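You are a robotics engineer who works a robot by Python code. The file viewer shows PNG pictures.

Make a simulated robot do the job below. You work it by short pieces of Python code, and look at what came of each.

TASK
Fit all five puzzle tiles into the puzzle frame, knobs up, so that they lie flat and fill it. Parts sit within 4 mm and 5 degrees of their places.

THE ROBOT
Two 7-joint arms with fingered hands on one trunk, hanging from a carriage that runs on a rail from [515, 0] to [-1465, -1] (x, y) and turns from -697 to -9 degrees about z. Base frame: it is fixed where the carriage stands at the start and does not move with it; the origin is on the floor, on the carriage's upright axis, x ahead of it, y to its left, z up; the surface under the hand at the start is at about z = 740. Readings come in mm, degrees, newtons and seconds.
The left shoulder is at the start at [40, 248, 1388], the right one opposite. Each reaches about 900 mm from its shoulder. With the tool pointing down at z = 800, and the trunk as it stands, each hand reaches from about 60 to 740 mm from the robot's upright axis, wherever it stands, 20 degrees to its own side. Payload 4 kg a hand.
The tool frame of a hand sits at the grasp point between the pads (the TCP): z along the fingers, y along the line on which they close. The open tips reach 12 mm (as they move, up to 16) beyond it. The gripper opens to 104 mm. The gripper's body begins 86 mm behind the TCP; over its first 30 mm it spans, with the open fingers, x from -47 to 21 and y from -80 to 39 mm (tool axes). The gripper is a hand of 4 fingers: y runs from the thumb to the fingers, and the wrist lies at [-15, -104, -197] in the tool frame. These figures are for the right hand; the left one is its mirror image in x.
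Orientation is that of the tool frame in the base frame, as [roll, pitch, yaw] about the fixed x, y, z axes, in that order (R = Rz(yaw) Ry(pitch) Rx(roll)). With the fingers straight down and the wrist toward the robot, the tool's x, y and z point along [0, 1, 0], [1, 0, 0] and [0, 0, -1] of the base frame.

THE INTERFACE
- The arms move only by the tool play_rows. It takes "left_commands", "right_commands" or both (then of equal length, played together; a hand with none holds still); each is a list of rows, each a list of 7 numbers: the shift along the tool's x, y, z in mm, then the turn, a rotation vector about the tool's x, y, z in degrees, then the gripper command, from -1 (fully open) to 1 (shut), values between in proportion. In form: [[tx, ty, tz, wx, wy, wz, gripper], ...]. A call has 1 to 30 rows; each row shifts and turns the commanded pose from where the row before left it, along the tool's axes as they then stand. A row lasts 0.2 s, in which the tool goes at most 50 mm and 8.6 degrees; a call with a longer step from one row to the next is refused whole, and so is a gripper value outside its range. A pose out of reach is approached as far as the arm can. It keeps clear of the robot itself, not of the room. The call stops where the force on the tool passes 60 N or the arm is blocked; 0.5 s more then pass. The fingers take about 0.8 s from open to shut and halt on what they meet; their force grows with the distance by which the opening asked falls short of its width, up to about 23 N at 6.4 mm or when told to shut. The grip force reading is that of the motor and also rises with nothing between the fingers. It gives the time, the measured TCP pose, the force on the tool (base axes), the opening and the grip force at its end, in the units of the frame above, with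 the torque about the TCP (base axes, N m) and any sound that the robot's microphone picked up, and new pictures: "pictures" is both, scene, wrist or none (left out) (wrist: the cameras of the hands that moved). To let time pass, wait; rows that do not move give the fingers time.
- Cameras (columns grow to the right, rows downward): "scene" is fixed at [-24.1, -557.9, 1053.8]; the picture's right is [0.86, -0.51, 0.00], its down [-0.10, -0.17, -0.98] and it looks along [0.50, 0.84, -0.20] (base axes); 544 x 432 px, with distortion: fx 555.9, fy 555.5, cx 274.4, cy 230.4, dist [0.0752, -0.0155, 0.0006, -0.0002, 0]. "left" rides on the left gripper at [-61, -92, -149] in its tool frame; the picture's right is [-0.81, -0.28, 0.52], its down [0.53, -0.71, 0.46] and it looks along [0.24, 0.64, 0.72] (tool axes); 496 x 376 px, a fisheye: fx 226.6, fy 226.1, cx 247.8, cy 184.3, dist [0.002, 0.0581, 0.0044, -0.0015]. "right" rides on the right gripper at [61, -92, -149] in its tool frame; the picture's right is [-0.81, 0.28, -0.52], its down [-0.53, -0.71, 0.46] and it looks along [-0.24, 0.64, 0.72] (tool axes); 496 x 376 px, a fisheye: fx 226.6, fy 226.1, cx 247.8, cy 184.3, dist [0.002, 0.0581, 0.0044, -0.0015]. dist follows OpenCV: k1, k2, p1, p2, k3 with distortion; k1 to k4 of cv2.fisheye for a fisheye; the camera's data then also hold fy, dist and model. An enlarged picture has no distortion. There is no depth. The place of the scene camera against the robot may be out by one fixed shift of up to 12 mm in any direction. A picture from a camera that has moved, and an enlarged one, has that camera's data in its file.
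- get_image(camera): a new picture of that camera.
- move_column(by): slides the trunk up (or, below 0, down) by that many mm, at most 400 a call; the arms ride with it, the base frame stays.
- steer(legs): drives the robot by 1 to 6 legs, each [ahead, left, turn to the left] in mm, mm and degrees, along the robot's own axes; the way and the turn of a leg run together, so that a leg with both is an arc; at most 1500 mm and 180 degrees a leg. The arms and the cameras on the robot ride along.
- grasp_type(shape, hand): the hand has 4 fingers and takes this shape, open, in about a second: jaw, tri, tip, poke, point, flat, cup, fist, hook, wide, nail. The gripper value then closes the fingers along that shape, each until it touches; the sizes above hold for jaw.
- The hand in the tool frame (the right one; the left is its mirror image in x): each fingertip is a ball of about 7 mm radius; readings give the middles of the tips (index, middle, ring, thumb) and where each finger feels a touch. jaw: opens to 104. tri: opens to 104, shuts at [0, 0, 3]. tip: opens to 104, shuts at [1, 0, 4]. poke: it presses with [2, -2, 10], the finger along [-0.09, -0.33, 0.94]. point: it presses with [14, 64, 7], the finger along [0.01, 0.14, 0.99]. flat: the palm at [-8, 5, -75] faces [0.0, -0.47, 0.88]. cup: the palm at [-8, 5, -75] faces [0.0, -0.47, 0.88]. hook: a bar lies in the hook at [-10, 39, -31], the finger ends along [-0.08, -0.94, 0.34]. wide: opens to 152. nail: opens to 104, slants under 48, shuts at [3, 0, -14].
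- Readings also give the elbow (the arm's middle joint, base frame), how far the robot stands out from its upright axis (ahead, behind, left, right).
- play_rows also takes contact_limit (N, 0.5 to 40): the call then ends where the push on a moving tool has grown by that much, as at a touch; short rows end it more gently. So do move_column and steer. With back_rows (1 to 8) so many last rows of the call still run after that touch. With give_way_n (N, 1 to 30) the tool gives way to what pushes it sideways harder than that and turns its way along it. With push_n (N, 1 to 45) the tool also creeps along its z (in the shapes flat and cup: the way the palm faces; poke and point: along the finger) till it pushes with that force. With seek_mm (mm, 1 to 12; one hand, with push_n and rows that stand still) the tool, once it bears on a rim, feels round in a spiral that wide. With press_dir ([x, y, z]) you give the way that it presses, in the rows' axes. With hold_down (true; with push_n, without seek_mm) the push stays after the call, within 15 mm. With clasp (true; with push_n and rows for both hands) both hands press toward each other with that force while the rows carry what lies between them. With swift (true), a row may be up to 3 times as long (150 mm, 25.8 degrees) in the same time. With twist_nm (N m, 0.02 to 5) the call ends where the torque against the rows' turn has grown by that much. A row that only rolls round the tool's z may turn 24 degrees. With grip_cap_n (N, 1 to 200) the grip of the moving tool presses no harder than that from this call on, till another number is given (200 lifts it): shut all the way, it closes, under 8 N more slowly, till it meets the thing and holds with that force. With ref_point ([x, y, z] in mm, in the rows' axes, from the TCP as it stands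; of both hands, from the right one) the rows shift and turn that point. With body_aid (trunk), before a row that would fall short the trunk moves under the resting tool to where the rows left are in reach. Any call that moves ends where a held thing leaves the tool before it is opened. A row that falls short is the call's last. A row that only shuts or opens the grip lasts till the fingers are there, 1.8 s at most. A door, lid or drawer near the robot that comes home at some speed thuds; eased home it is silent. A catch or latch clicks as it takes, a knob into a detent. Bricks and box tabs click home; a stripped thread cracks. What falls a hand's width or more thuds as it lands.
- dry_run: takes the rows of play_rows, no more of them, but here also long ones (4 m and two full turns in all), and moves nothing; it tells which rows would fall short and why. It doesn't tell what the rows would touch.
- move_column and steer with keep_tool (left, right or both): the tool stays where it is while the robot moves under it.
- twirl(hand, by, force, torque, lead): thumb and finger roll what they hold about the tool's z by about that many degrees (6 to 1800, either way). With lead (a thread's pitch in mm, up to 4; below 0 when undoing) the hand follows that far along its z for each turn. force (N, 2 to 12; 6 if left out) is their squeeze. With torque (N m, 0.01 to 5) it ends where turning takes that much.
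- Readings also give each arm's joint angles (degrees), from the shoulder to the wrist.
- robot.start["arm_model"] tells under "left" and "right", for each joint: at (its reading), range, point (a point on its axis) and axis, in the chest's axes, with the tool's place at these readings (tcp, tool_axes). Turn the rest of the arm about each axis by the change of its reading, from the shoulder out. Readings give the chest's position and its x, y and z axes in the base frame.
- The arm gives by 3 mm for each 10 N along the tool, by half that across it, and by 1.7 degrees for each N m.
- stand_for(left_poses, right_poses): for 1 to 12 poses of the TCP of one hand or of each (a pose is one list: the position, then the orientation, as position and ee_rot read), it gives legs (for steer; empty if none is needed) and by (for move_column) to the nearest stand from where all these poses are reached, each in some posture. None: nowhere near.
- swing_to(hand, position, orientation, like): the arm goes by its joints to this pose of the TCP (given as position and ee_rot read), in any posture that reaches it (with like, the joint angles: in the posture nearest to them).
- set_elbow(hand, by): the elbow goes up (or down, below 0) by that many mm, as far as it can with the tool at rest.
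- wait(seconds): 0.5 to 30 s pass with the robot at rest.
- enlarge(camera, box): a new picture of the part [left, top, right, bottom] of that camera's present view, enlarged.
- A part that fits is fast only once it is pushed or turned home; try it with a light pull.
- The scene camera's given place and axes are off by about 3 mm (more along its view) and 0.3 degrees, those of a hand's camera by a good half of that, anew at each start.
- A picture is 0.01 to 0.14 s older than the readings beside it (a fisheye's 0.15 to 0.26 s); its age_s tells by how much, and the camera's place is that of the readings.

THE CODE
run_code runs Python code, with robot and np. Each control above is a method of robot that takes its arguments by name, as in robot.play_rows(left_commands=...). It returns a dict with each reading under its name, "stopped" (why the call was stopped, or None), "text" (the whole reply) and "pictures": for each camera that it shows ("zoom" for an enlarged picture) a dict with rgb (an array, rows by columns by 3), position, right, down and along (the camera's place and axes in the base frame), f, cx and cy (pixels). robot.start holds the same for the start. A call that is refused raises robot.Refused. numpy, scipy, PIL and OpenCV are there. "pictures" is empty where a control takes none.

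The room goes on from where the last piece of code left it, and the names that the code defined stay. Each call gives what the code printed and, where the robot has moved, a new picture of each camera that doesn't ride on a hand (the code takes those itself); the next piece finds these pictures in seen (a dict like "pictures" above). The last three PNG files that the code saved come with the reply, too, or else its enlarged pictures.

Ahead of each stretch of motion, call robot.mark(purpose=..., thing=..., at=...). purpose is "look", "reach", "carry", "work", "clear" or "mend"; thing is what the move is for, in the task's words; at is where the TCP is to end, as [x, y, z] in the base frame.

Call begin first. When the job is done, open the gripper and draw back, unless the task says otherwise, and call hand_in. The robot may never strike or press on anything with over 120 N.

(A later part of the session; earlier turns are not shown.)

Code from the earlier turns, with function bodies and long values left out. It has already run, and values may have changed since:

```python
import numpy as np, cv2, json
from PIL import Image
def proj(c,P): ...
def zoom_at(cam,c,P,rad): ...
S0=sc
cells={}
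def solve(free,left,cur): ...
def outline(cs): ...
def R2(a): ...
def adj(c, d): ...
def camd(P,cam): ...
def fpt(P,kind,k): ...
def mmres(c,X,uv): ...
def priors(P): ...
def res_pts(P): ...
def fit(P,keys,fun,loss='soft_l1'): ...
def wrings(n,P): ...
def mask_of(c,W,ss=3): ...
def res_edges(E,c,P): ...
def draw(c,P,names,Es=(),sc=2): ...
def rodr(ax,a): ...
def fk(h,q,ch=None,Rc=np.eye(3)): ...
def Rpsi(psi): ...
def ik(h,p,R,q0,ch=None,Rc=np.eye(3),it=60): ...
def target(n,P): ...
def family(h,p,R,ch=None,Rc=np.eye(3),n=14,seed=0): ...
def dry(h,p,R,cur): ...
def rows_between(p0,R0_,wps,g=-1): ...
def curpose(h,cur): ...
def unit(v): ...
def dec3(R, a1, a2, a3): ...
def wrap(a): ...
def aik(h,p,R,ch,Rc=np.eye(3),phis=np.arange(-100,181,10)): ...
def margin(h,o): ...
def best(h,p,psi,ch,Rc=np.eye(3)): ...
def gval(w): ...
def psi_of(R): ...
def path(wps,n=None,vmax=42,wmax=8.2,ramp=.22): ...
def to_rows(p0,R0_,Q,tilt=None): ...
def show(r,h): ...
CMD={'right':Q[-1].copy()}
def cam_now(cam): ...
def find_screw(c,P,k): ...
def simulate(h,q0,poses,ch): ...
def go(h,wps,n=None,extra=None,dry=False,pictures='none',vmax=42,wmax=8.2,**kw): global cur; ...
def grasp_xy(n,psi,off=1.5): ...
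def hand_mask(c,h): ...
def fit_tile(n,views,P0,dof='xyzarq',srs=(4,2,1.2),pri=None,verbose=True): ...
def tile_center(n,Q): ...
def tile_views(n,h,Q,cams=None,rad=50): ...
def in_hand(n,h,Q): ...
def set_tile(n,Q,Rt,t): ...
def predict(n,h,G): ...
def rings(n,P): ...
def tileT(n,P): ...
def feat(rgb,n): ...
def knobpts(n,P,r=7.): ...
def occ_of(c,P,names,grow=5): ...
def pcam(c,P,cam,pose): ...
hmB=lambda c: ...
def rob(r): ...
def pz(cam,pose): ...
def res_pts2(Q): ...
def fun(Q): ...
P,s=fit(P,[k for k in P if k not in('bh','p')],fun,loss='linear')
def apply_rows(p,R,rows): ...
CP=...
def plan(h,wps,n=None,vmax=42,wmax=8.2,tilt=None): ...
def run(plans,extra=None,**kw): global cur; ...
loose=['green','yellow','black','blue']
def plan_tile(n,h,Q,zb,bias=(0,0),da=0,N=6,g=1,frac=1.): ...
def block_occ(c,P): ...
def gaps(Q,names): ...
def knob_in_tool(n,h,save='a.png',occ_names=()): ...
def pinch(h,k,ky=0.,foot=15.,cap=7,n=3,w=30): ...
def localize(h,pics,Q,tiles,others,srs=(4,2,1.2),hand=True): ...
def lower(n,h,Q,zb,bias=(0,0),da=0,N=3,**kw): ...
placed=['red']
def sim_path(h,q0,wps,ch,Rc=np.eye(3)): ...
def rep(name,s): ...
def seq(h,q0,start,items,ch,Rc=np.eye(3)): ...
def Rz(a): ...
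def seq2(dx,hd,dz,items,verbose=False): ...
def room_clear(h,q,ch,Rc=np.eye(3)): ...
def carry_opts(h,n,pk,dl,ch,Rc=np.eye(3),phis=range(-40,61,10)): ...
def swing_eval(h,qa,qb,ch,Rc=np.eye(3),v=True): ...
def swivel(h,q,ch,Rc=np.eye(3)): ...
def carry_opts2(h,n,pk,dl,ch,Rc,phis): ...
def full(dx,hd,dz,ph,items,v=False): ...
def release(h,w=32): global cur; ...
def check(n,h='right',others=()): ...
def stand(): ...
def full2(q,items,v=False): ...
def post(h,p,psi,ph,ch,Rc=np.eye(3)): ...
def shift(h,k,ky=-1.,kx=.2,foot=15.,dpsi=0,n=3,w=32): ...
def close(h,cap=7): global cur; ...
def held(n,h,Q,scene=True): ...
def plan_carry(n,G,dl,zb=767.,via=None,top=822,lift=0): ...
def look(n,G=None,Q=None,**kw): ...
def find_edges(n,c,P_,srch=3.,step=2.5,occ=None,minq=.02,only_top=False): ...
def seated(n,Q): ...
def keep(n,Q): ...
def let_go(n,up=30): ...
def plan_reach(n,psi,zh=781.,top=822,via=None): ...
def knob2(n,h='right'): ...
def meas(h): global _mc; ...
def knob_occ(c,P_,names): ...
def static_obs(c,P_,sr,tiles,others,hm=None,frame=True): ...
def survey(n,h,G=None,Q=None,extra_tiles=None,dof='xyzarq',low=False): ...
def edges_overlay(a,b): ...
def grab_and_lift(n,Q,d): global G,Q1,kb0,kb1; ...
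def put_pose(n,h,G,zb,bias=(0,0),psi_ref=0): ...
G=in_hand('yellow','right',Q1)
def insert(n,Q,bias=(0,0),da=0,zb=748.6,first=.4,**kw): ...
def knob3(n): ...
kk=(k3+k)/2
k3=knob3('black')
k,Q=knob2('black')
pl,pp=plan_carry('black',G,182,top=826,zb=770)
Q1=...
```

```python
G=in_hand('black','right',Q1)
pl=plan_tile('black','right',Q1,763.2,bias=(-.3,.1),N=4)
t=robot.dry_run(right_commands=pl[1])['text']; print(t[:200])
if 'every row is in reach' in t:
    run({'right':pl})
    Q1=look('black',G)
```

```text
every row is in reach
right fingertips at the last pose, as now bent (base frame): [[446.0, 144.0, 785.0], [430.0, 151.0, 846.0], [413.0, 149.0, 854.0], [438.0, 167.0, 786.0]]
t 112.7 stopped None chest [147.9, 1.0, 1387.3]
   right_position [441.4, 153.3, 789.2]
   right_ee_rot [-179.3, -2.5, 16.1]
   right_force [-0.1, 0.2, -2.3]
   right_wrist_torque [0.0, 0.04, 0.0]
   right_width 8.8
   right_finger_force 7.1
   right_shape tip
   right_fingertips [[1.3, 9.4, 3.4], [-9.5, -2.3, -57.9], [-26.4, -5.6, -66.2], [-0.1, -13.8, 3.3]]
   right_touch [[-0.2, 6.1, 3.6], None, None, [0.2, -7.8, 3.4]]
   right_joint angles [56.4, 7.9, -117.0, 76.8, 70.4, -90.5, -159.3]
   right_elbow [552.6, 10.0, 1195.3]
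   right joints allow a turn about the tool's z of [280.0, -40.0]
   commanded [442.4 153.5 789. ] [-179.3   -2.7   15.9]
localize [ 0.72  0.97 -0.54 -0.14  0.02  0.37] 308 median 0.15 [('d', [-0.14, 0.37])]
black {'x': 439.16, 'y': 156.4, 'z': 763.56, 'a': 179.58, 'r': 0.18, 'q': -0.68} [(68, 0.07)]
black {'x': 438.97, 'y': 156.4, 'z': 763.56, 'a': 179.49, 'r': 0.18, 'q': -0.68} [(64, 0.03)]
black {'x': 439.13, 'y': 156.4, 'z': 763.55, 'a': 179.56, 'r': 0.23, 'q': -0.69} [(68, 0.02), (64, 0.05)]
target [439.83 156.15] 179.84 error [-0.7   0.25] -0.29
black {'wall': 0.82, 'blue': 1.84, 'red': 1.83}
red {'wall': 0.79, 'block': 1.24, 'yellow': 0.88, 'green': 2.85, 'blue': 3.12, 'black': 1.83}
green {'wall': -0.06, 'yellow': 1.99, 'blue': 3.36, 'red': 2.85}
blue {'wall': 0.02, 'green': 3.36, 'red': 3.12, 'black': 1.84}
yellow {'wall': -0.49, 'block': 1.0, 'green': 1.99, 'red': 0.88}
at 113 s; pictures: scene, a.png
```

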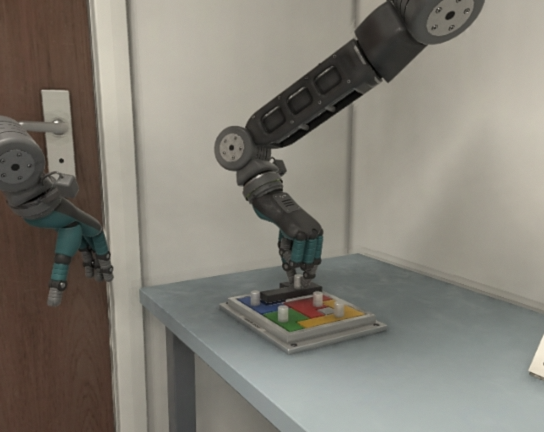

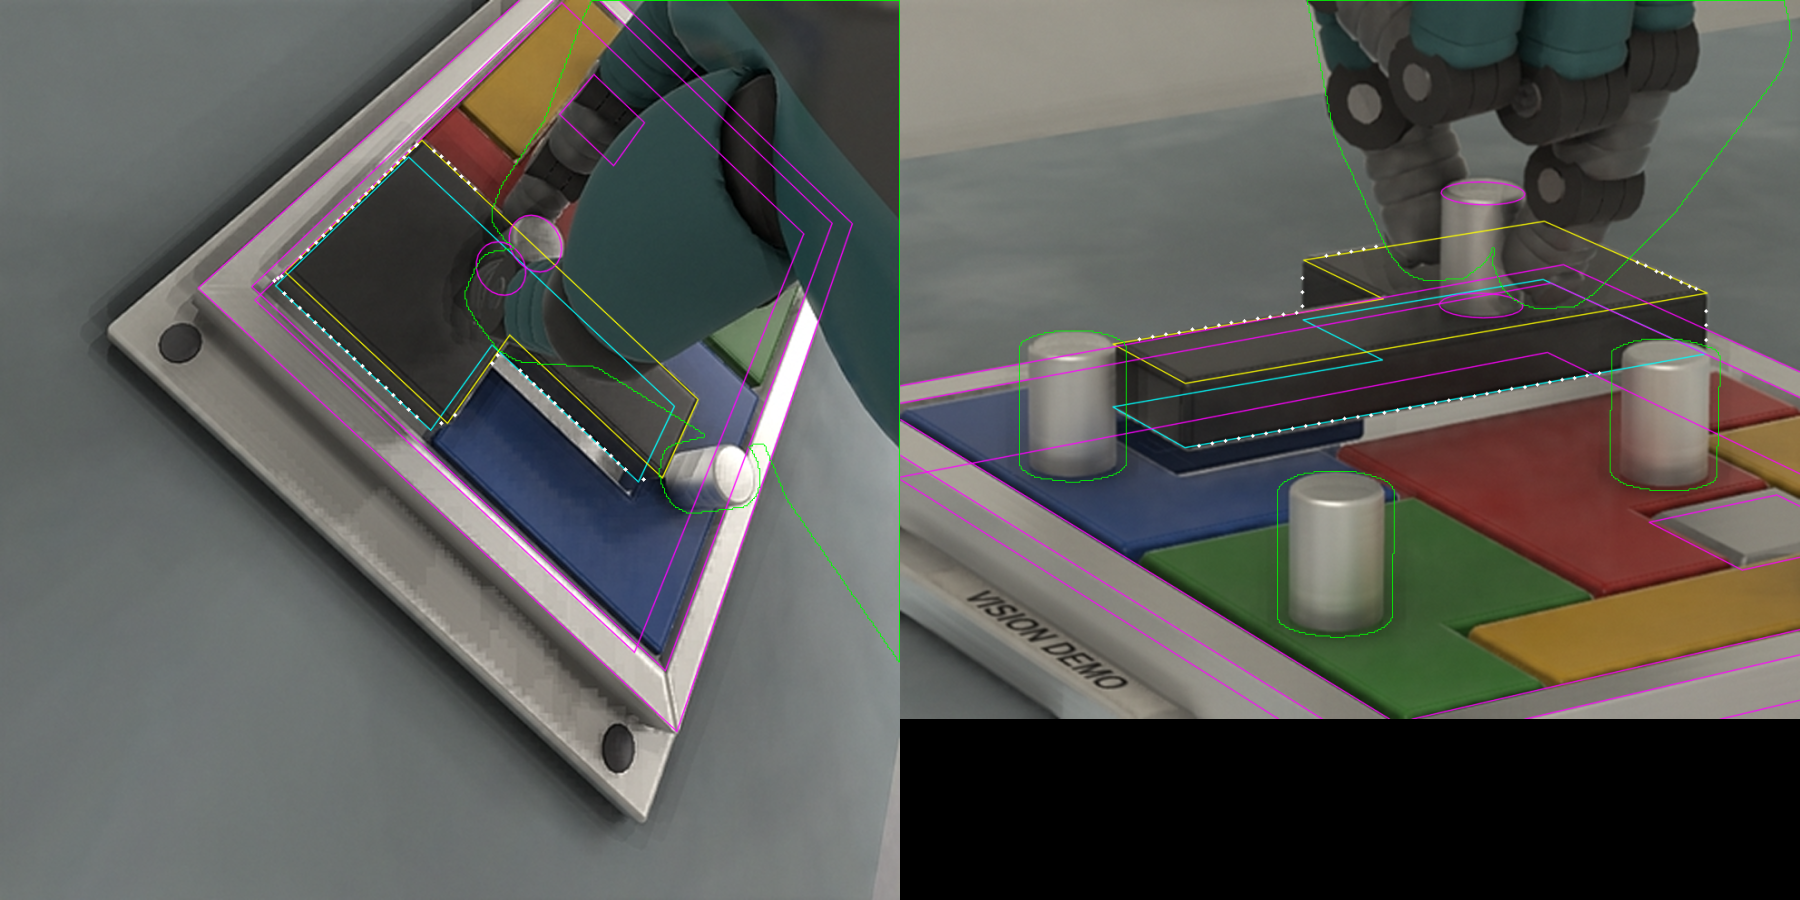

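```python
lower('black','right',Q1,748.4,bias=(-.6,.25),da=-.2,N=6,contact_limit=4)
Q2=look('black',Q=seated('black',Q1))
```

```text
t 114.1 stopped None chest [147.9, 1.0, 1387.3]
   right_position [441.3, 153.1, 774.5]
   right_ee_rot [-179.2, -2.5, 16.4]
   right_force [-0.5, -0.4, -0.4]
   right_wrist_torque [-0.02, -0.02, -0.03]
   right_width 8.8
   right_finger_force 7.0
   right_shape tip
   right_fingertips [[1.3, 9.4, 3.4], [-9.5, -2.3, -57.9], [-26.4, -5.6, -66.2], [-0.1, -13.8, 3.3]]
   right_touch [[0.2, 6.6, 4.1], None, None, [0.2, -8.0, 3.1]]
   right_joint angles [55.0, 6.7, -117.4, 73.4, 69.7, -89.3, -160.7]
   right_elbow [540.8, 9.2, 1187.9]
   right joints allow a turn about the tool's z of [270.0, -40.0]
   commanded [442.5 153.5 773.8] [-179.3   -2.7   16. ]
localize [ 1.14  1.67 -1.9   0.02  0.03  0.12] 296 median 0.18 [('d', [-0.06, 0.47]), ('d', [-0.04, 0.4])]
black {'x': 439.75, 'y': 156.73, 'z': 751.71, 'a': 179.92, 'r': 3.11, 'q': 0.14} [(34, 0.06)]
black {'x': 439.81, 'y': 156.23, 'z': 751.71, 'a': 180.41, 'r': 3.11, 'q': 0.14} [(17, 0.07)]
black {'x': 439.84, 'y': 156.36, 'z': 751.62, 'a': 180.53, 'r': 3.0, 'q': 0.08} [(35, 0.09), (19, 0.04)]
target [439.83 156.15] 179.84 error [0.   0.21] 0.68
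black {'wall': 0.93, 'blue': 1.02, 'red': 1.4}
red {'wall': 0.79, 'block': 1.24, 'yellow': 0.88, 'green': 2.85, 'blue': 3.12, 'black': 1.4}
green {'wall': -0.06, 'yellow': 1.99, 'blue': 3.36, 'red': 2.85}
blue {'wall': 0.02, 'green': 3.36, 'red': 3.12, 'black': 1.02}
yellow {'wall': -0.49, 'block': 1.0, 'green': 1.99, 'red': 0.88}
at 114 s; pictures: scene, a.png
```

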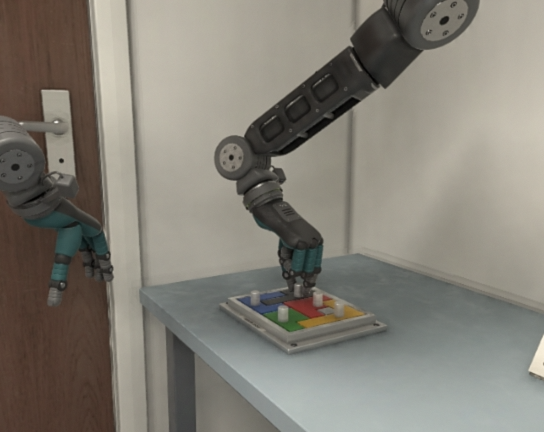

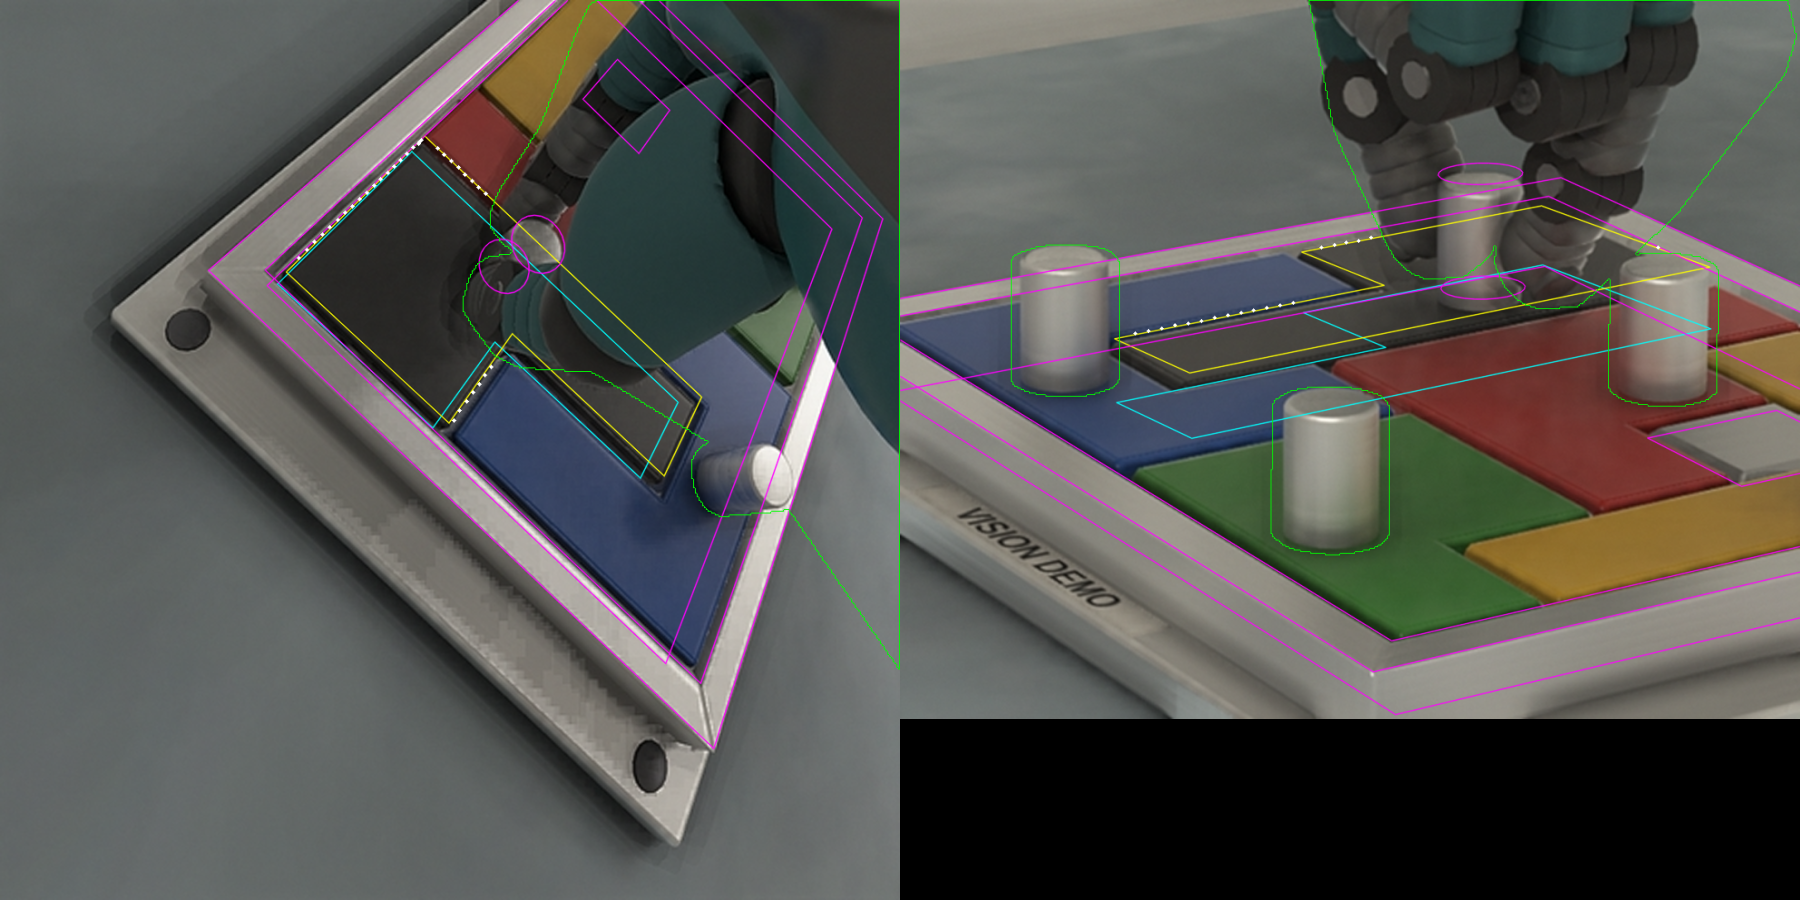

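```python
P.update(blackx=439.4,blacky=156.4,blacka=179.8,blackz=749.6,blackr=0.,blackq=0.); placed.append('black'); loose.remove('black')
p,R=CP['right']; ps=CMD['right'][3]
robot.mark(purpose='clear',thing='black puzzle tile',at=[float(p[0]),float(p[1]),885.])
CMD['right'][4]=gval(32)
pl=plan('right',[[p[0],p[1],812,ps,gval(32)],[p[0],p[1],885,ps-12,-1]],vmax=25)
t=robot.dry_run(right_commands=pl[1])['text']; print(t[:120], pl[0].round(1))
if 'every row is in reach' in t:
    release('right'); run({'right':pl})
c0=cam_now('right'); pics=[]
for kk in 'abcd':
    try: pics.append(zoom_at('right',c0,fpt(P,'WO',kk)-[0,0,15],45))
    except Exception as e: print(kk,e)
ct=zoom_at('right',c0,(P['fx'],P['fy'],750),85); pics.append(ct)
d,Es=localize('right',pics,P,[],list(cells))
cs=adj(zoom_at('scene',S0,(P['fx'],P['fy'],755),75),camd(P,'scene'))
Pn=dict(P)
for n in cells:
    xy,a=target(n,P); Pn.update({n+'x':xy[0],n+'y':xy[1],n+'a':a,n+'z':749.6})
def draw_top(c,Q,sc=3):
    im=cv2.resize(c['rgb'],None,fx=sc,fy=sc,interpolation=cv2.INTER_CUBIC).copy()
    for n in cells:
        for W in(wrings(n,Q)[3],knobpts(n,Q)[24:]):
            cv2.polylines(im,[np.round(((proj(c,W)+.5)*sc-.5)*16).astype(np.int32)],True,(0,255,255),1,cv2.LINE_AA,shift=4)
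    return im
Image.fromarray(draw_top(cs,Pn)).save('a.png'); Image.fromarray(draw_top(adj(ct,d),Pn)).save('b.png')
Image.fromarray(cv2.resize(cs['rgb'],None,fx=2.5,fy=2.5,interpolation=cv2.INTER_CUBIC)).save('c.png')
```

```text
every row is in reach
right fingertips at the last pose, as now bent (base frame): [[444.0, 143.0, 881.0], [433.0, 155.0 [[ 4.425e+02  1.535e+02  7.775e+02  2.860e+02  4.000e-01]
 [ 4.425e+02  1.535e+02  7.886e+02  2.860e+02  4.000e-01]
 [ 4.425e+02  1.535e+02  8.072e+02  2.860e+02  4.000e-01]
 [ 4.425e+02  1.535e+02  8.294e+02  2.852e+02  3.000e-01]
 [ 4.425e+02  1.535e+02  8.516e+02  2.820e+02 -1.000e-01]
 [ 4.425e+02  1.535e+02  8.702e+02  2.779e+02 -6.000e-01]
 [ 4.425e+02  1.535e+02  8.813e+02  2.750e+02 -9.000e-01]
 [ 4.425e+02  1.535e+02  8.850e+02  2.740e+02 -1.000e+00]]
None 31.7 [[-0.4, 23.2, 4.1], [-7.9, -4.5, -49.7], [-25.1, -7.1, -56.6], [-0.1, -24.0, 2.9]] None
t 117.6 stopped None chest [147.9, 1.0, 1387.3]
   right_position [442.6, 152.7, 883.6]
   right_ee_rot [-179.7, 0.0, 4.1]
   right_force [-0.5, 0.5, 0.0]
   right_wrist_torque [-0.01, 0.03, -0.01]
   right_width 97.3
   right_finger_force 0.1
   right_shape tip
   right_fingertips [[0.3, 56.5, 3.2], [-7.9, -3.6, -47.1], [-25.1, -6.9, -55.2], [0.1, -60.0, 1.5]]
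   right_joint angles [63.2, 16.0, -108.7, 90.9, 81.1, -98.0, -149.1]
   right_elbow [592.1, -12.0, 1234.7]
   right joints allow a turn about the tool's z of [320.0, -60.0]
   commanded [442.5 153.5 885. ] [-180.    0.    4.]
localize [ 0.93  1.82 -0.74 -0.16  0.29 -0.01] 266 median 0.08 [('d', [0.04, 0.05]), ('a', [0.05, -0.0]), ('d', [-0.02, -0.06])]
at 123 s; pictures: scene, a.png, b.png, c.png
```

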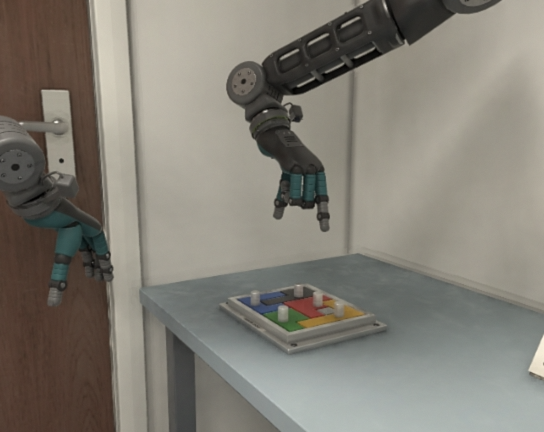

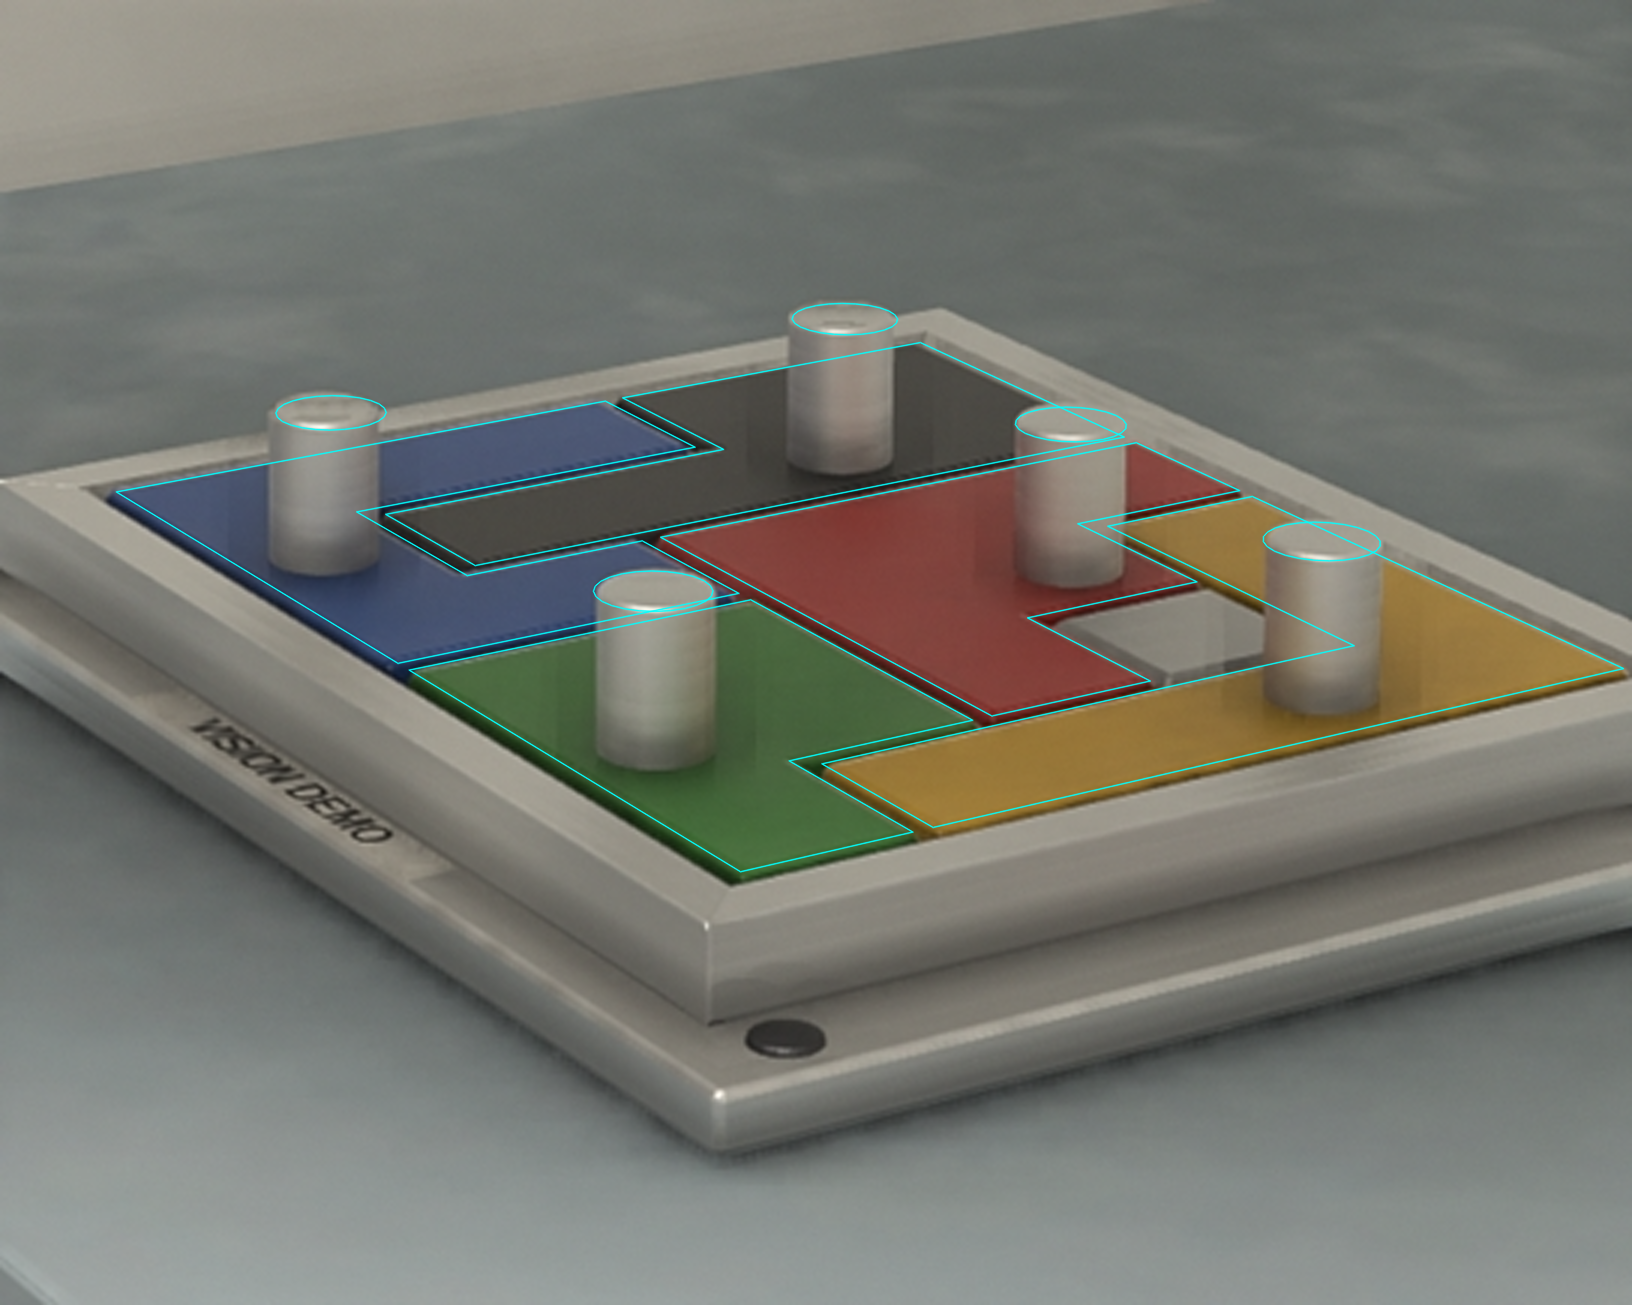

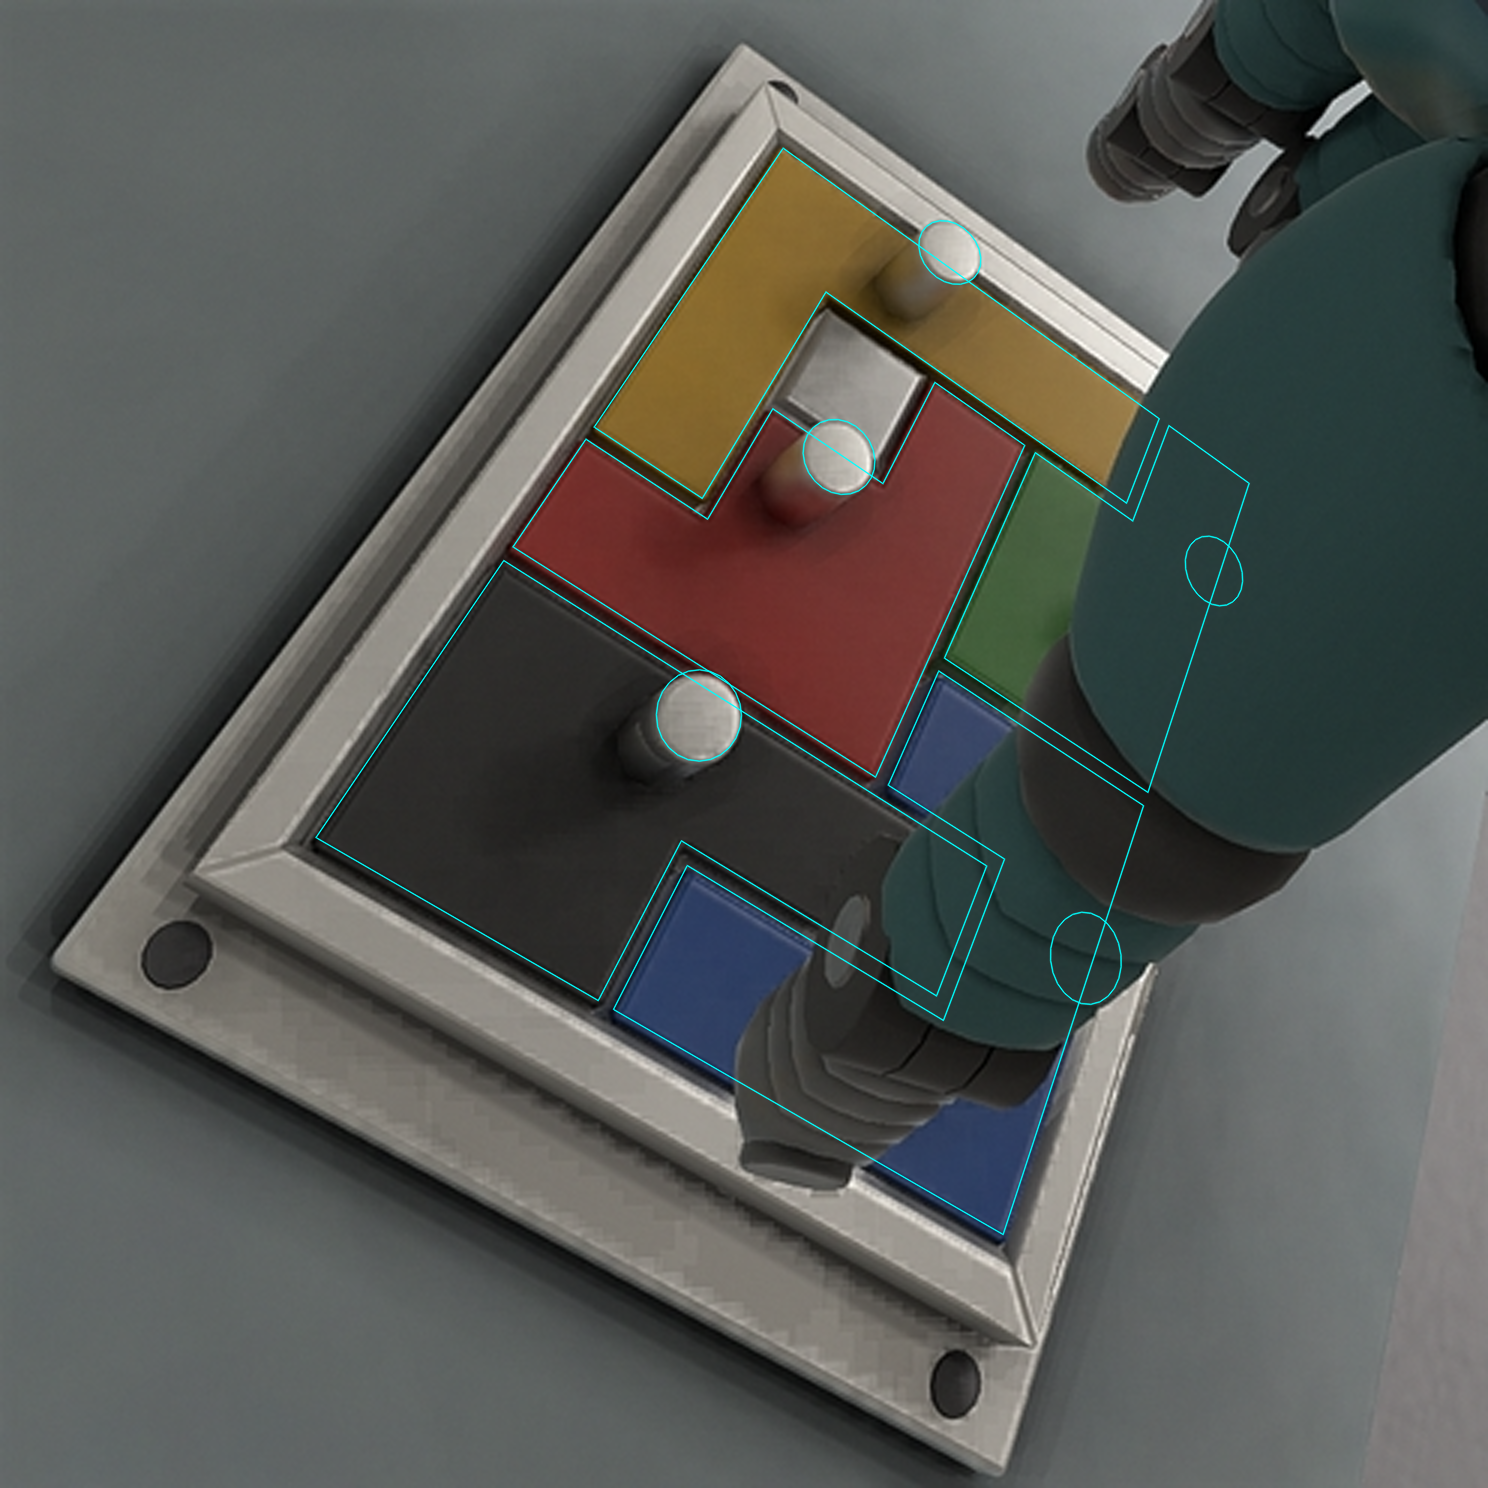

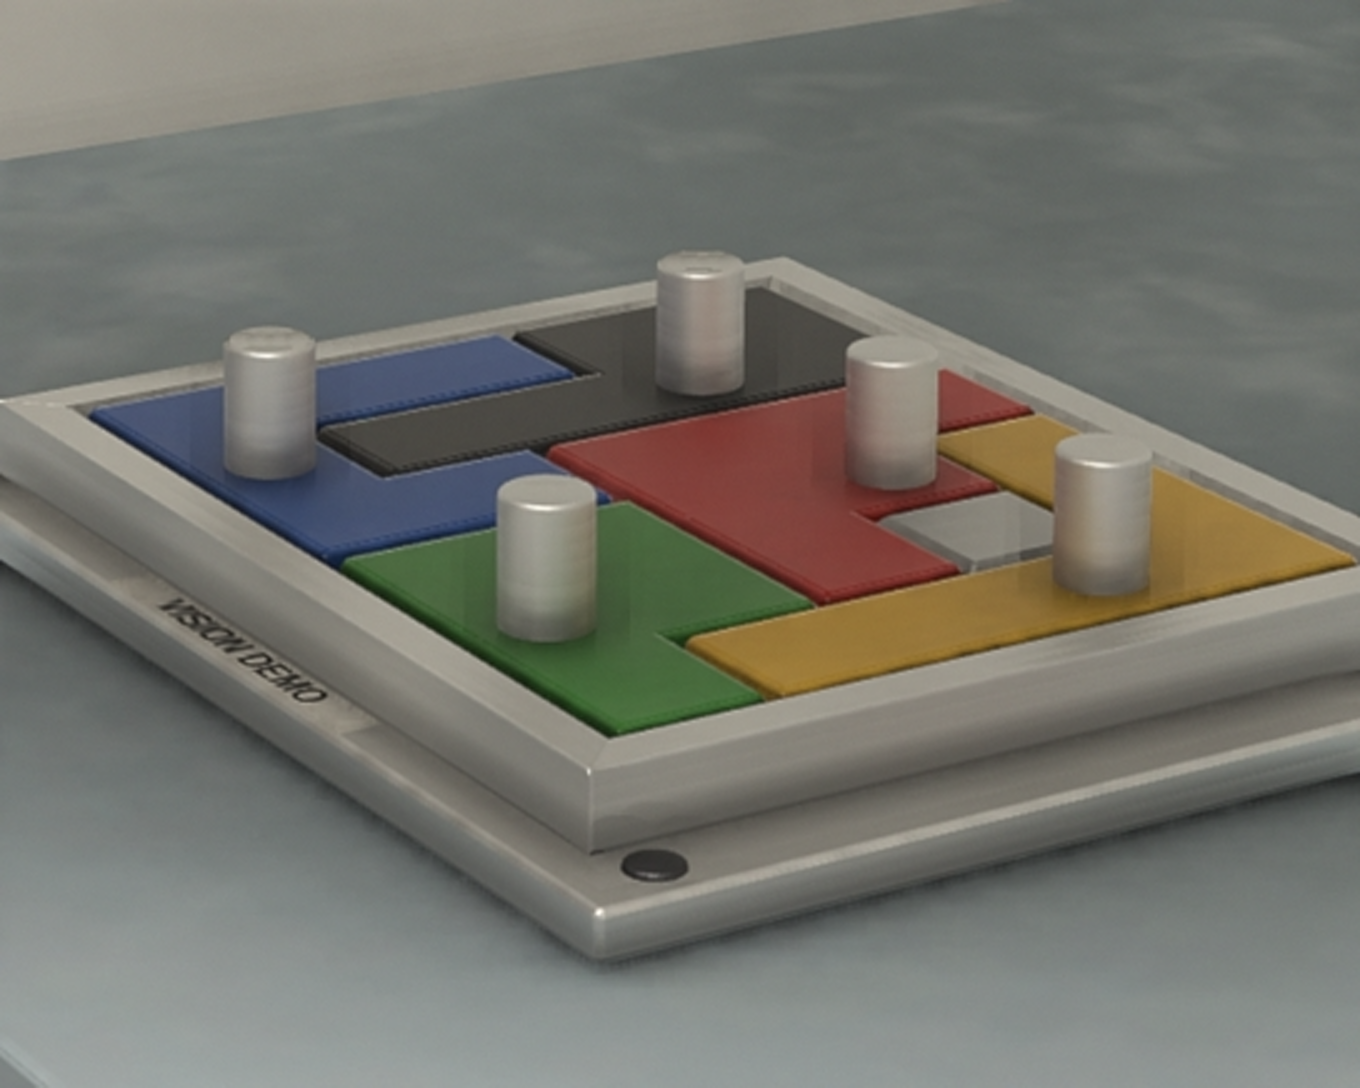

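Request:
hand_in()

```text
Handed in.
```

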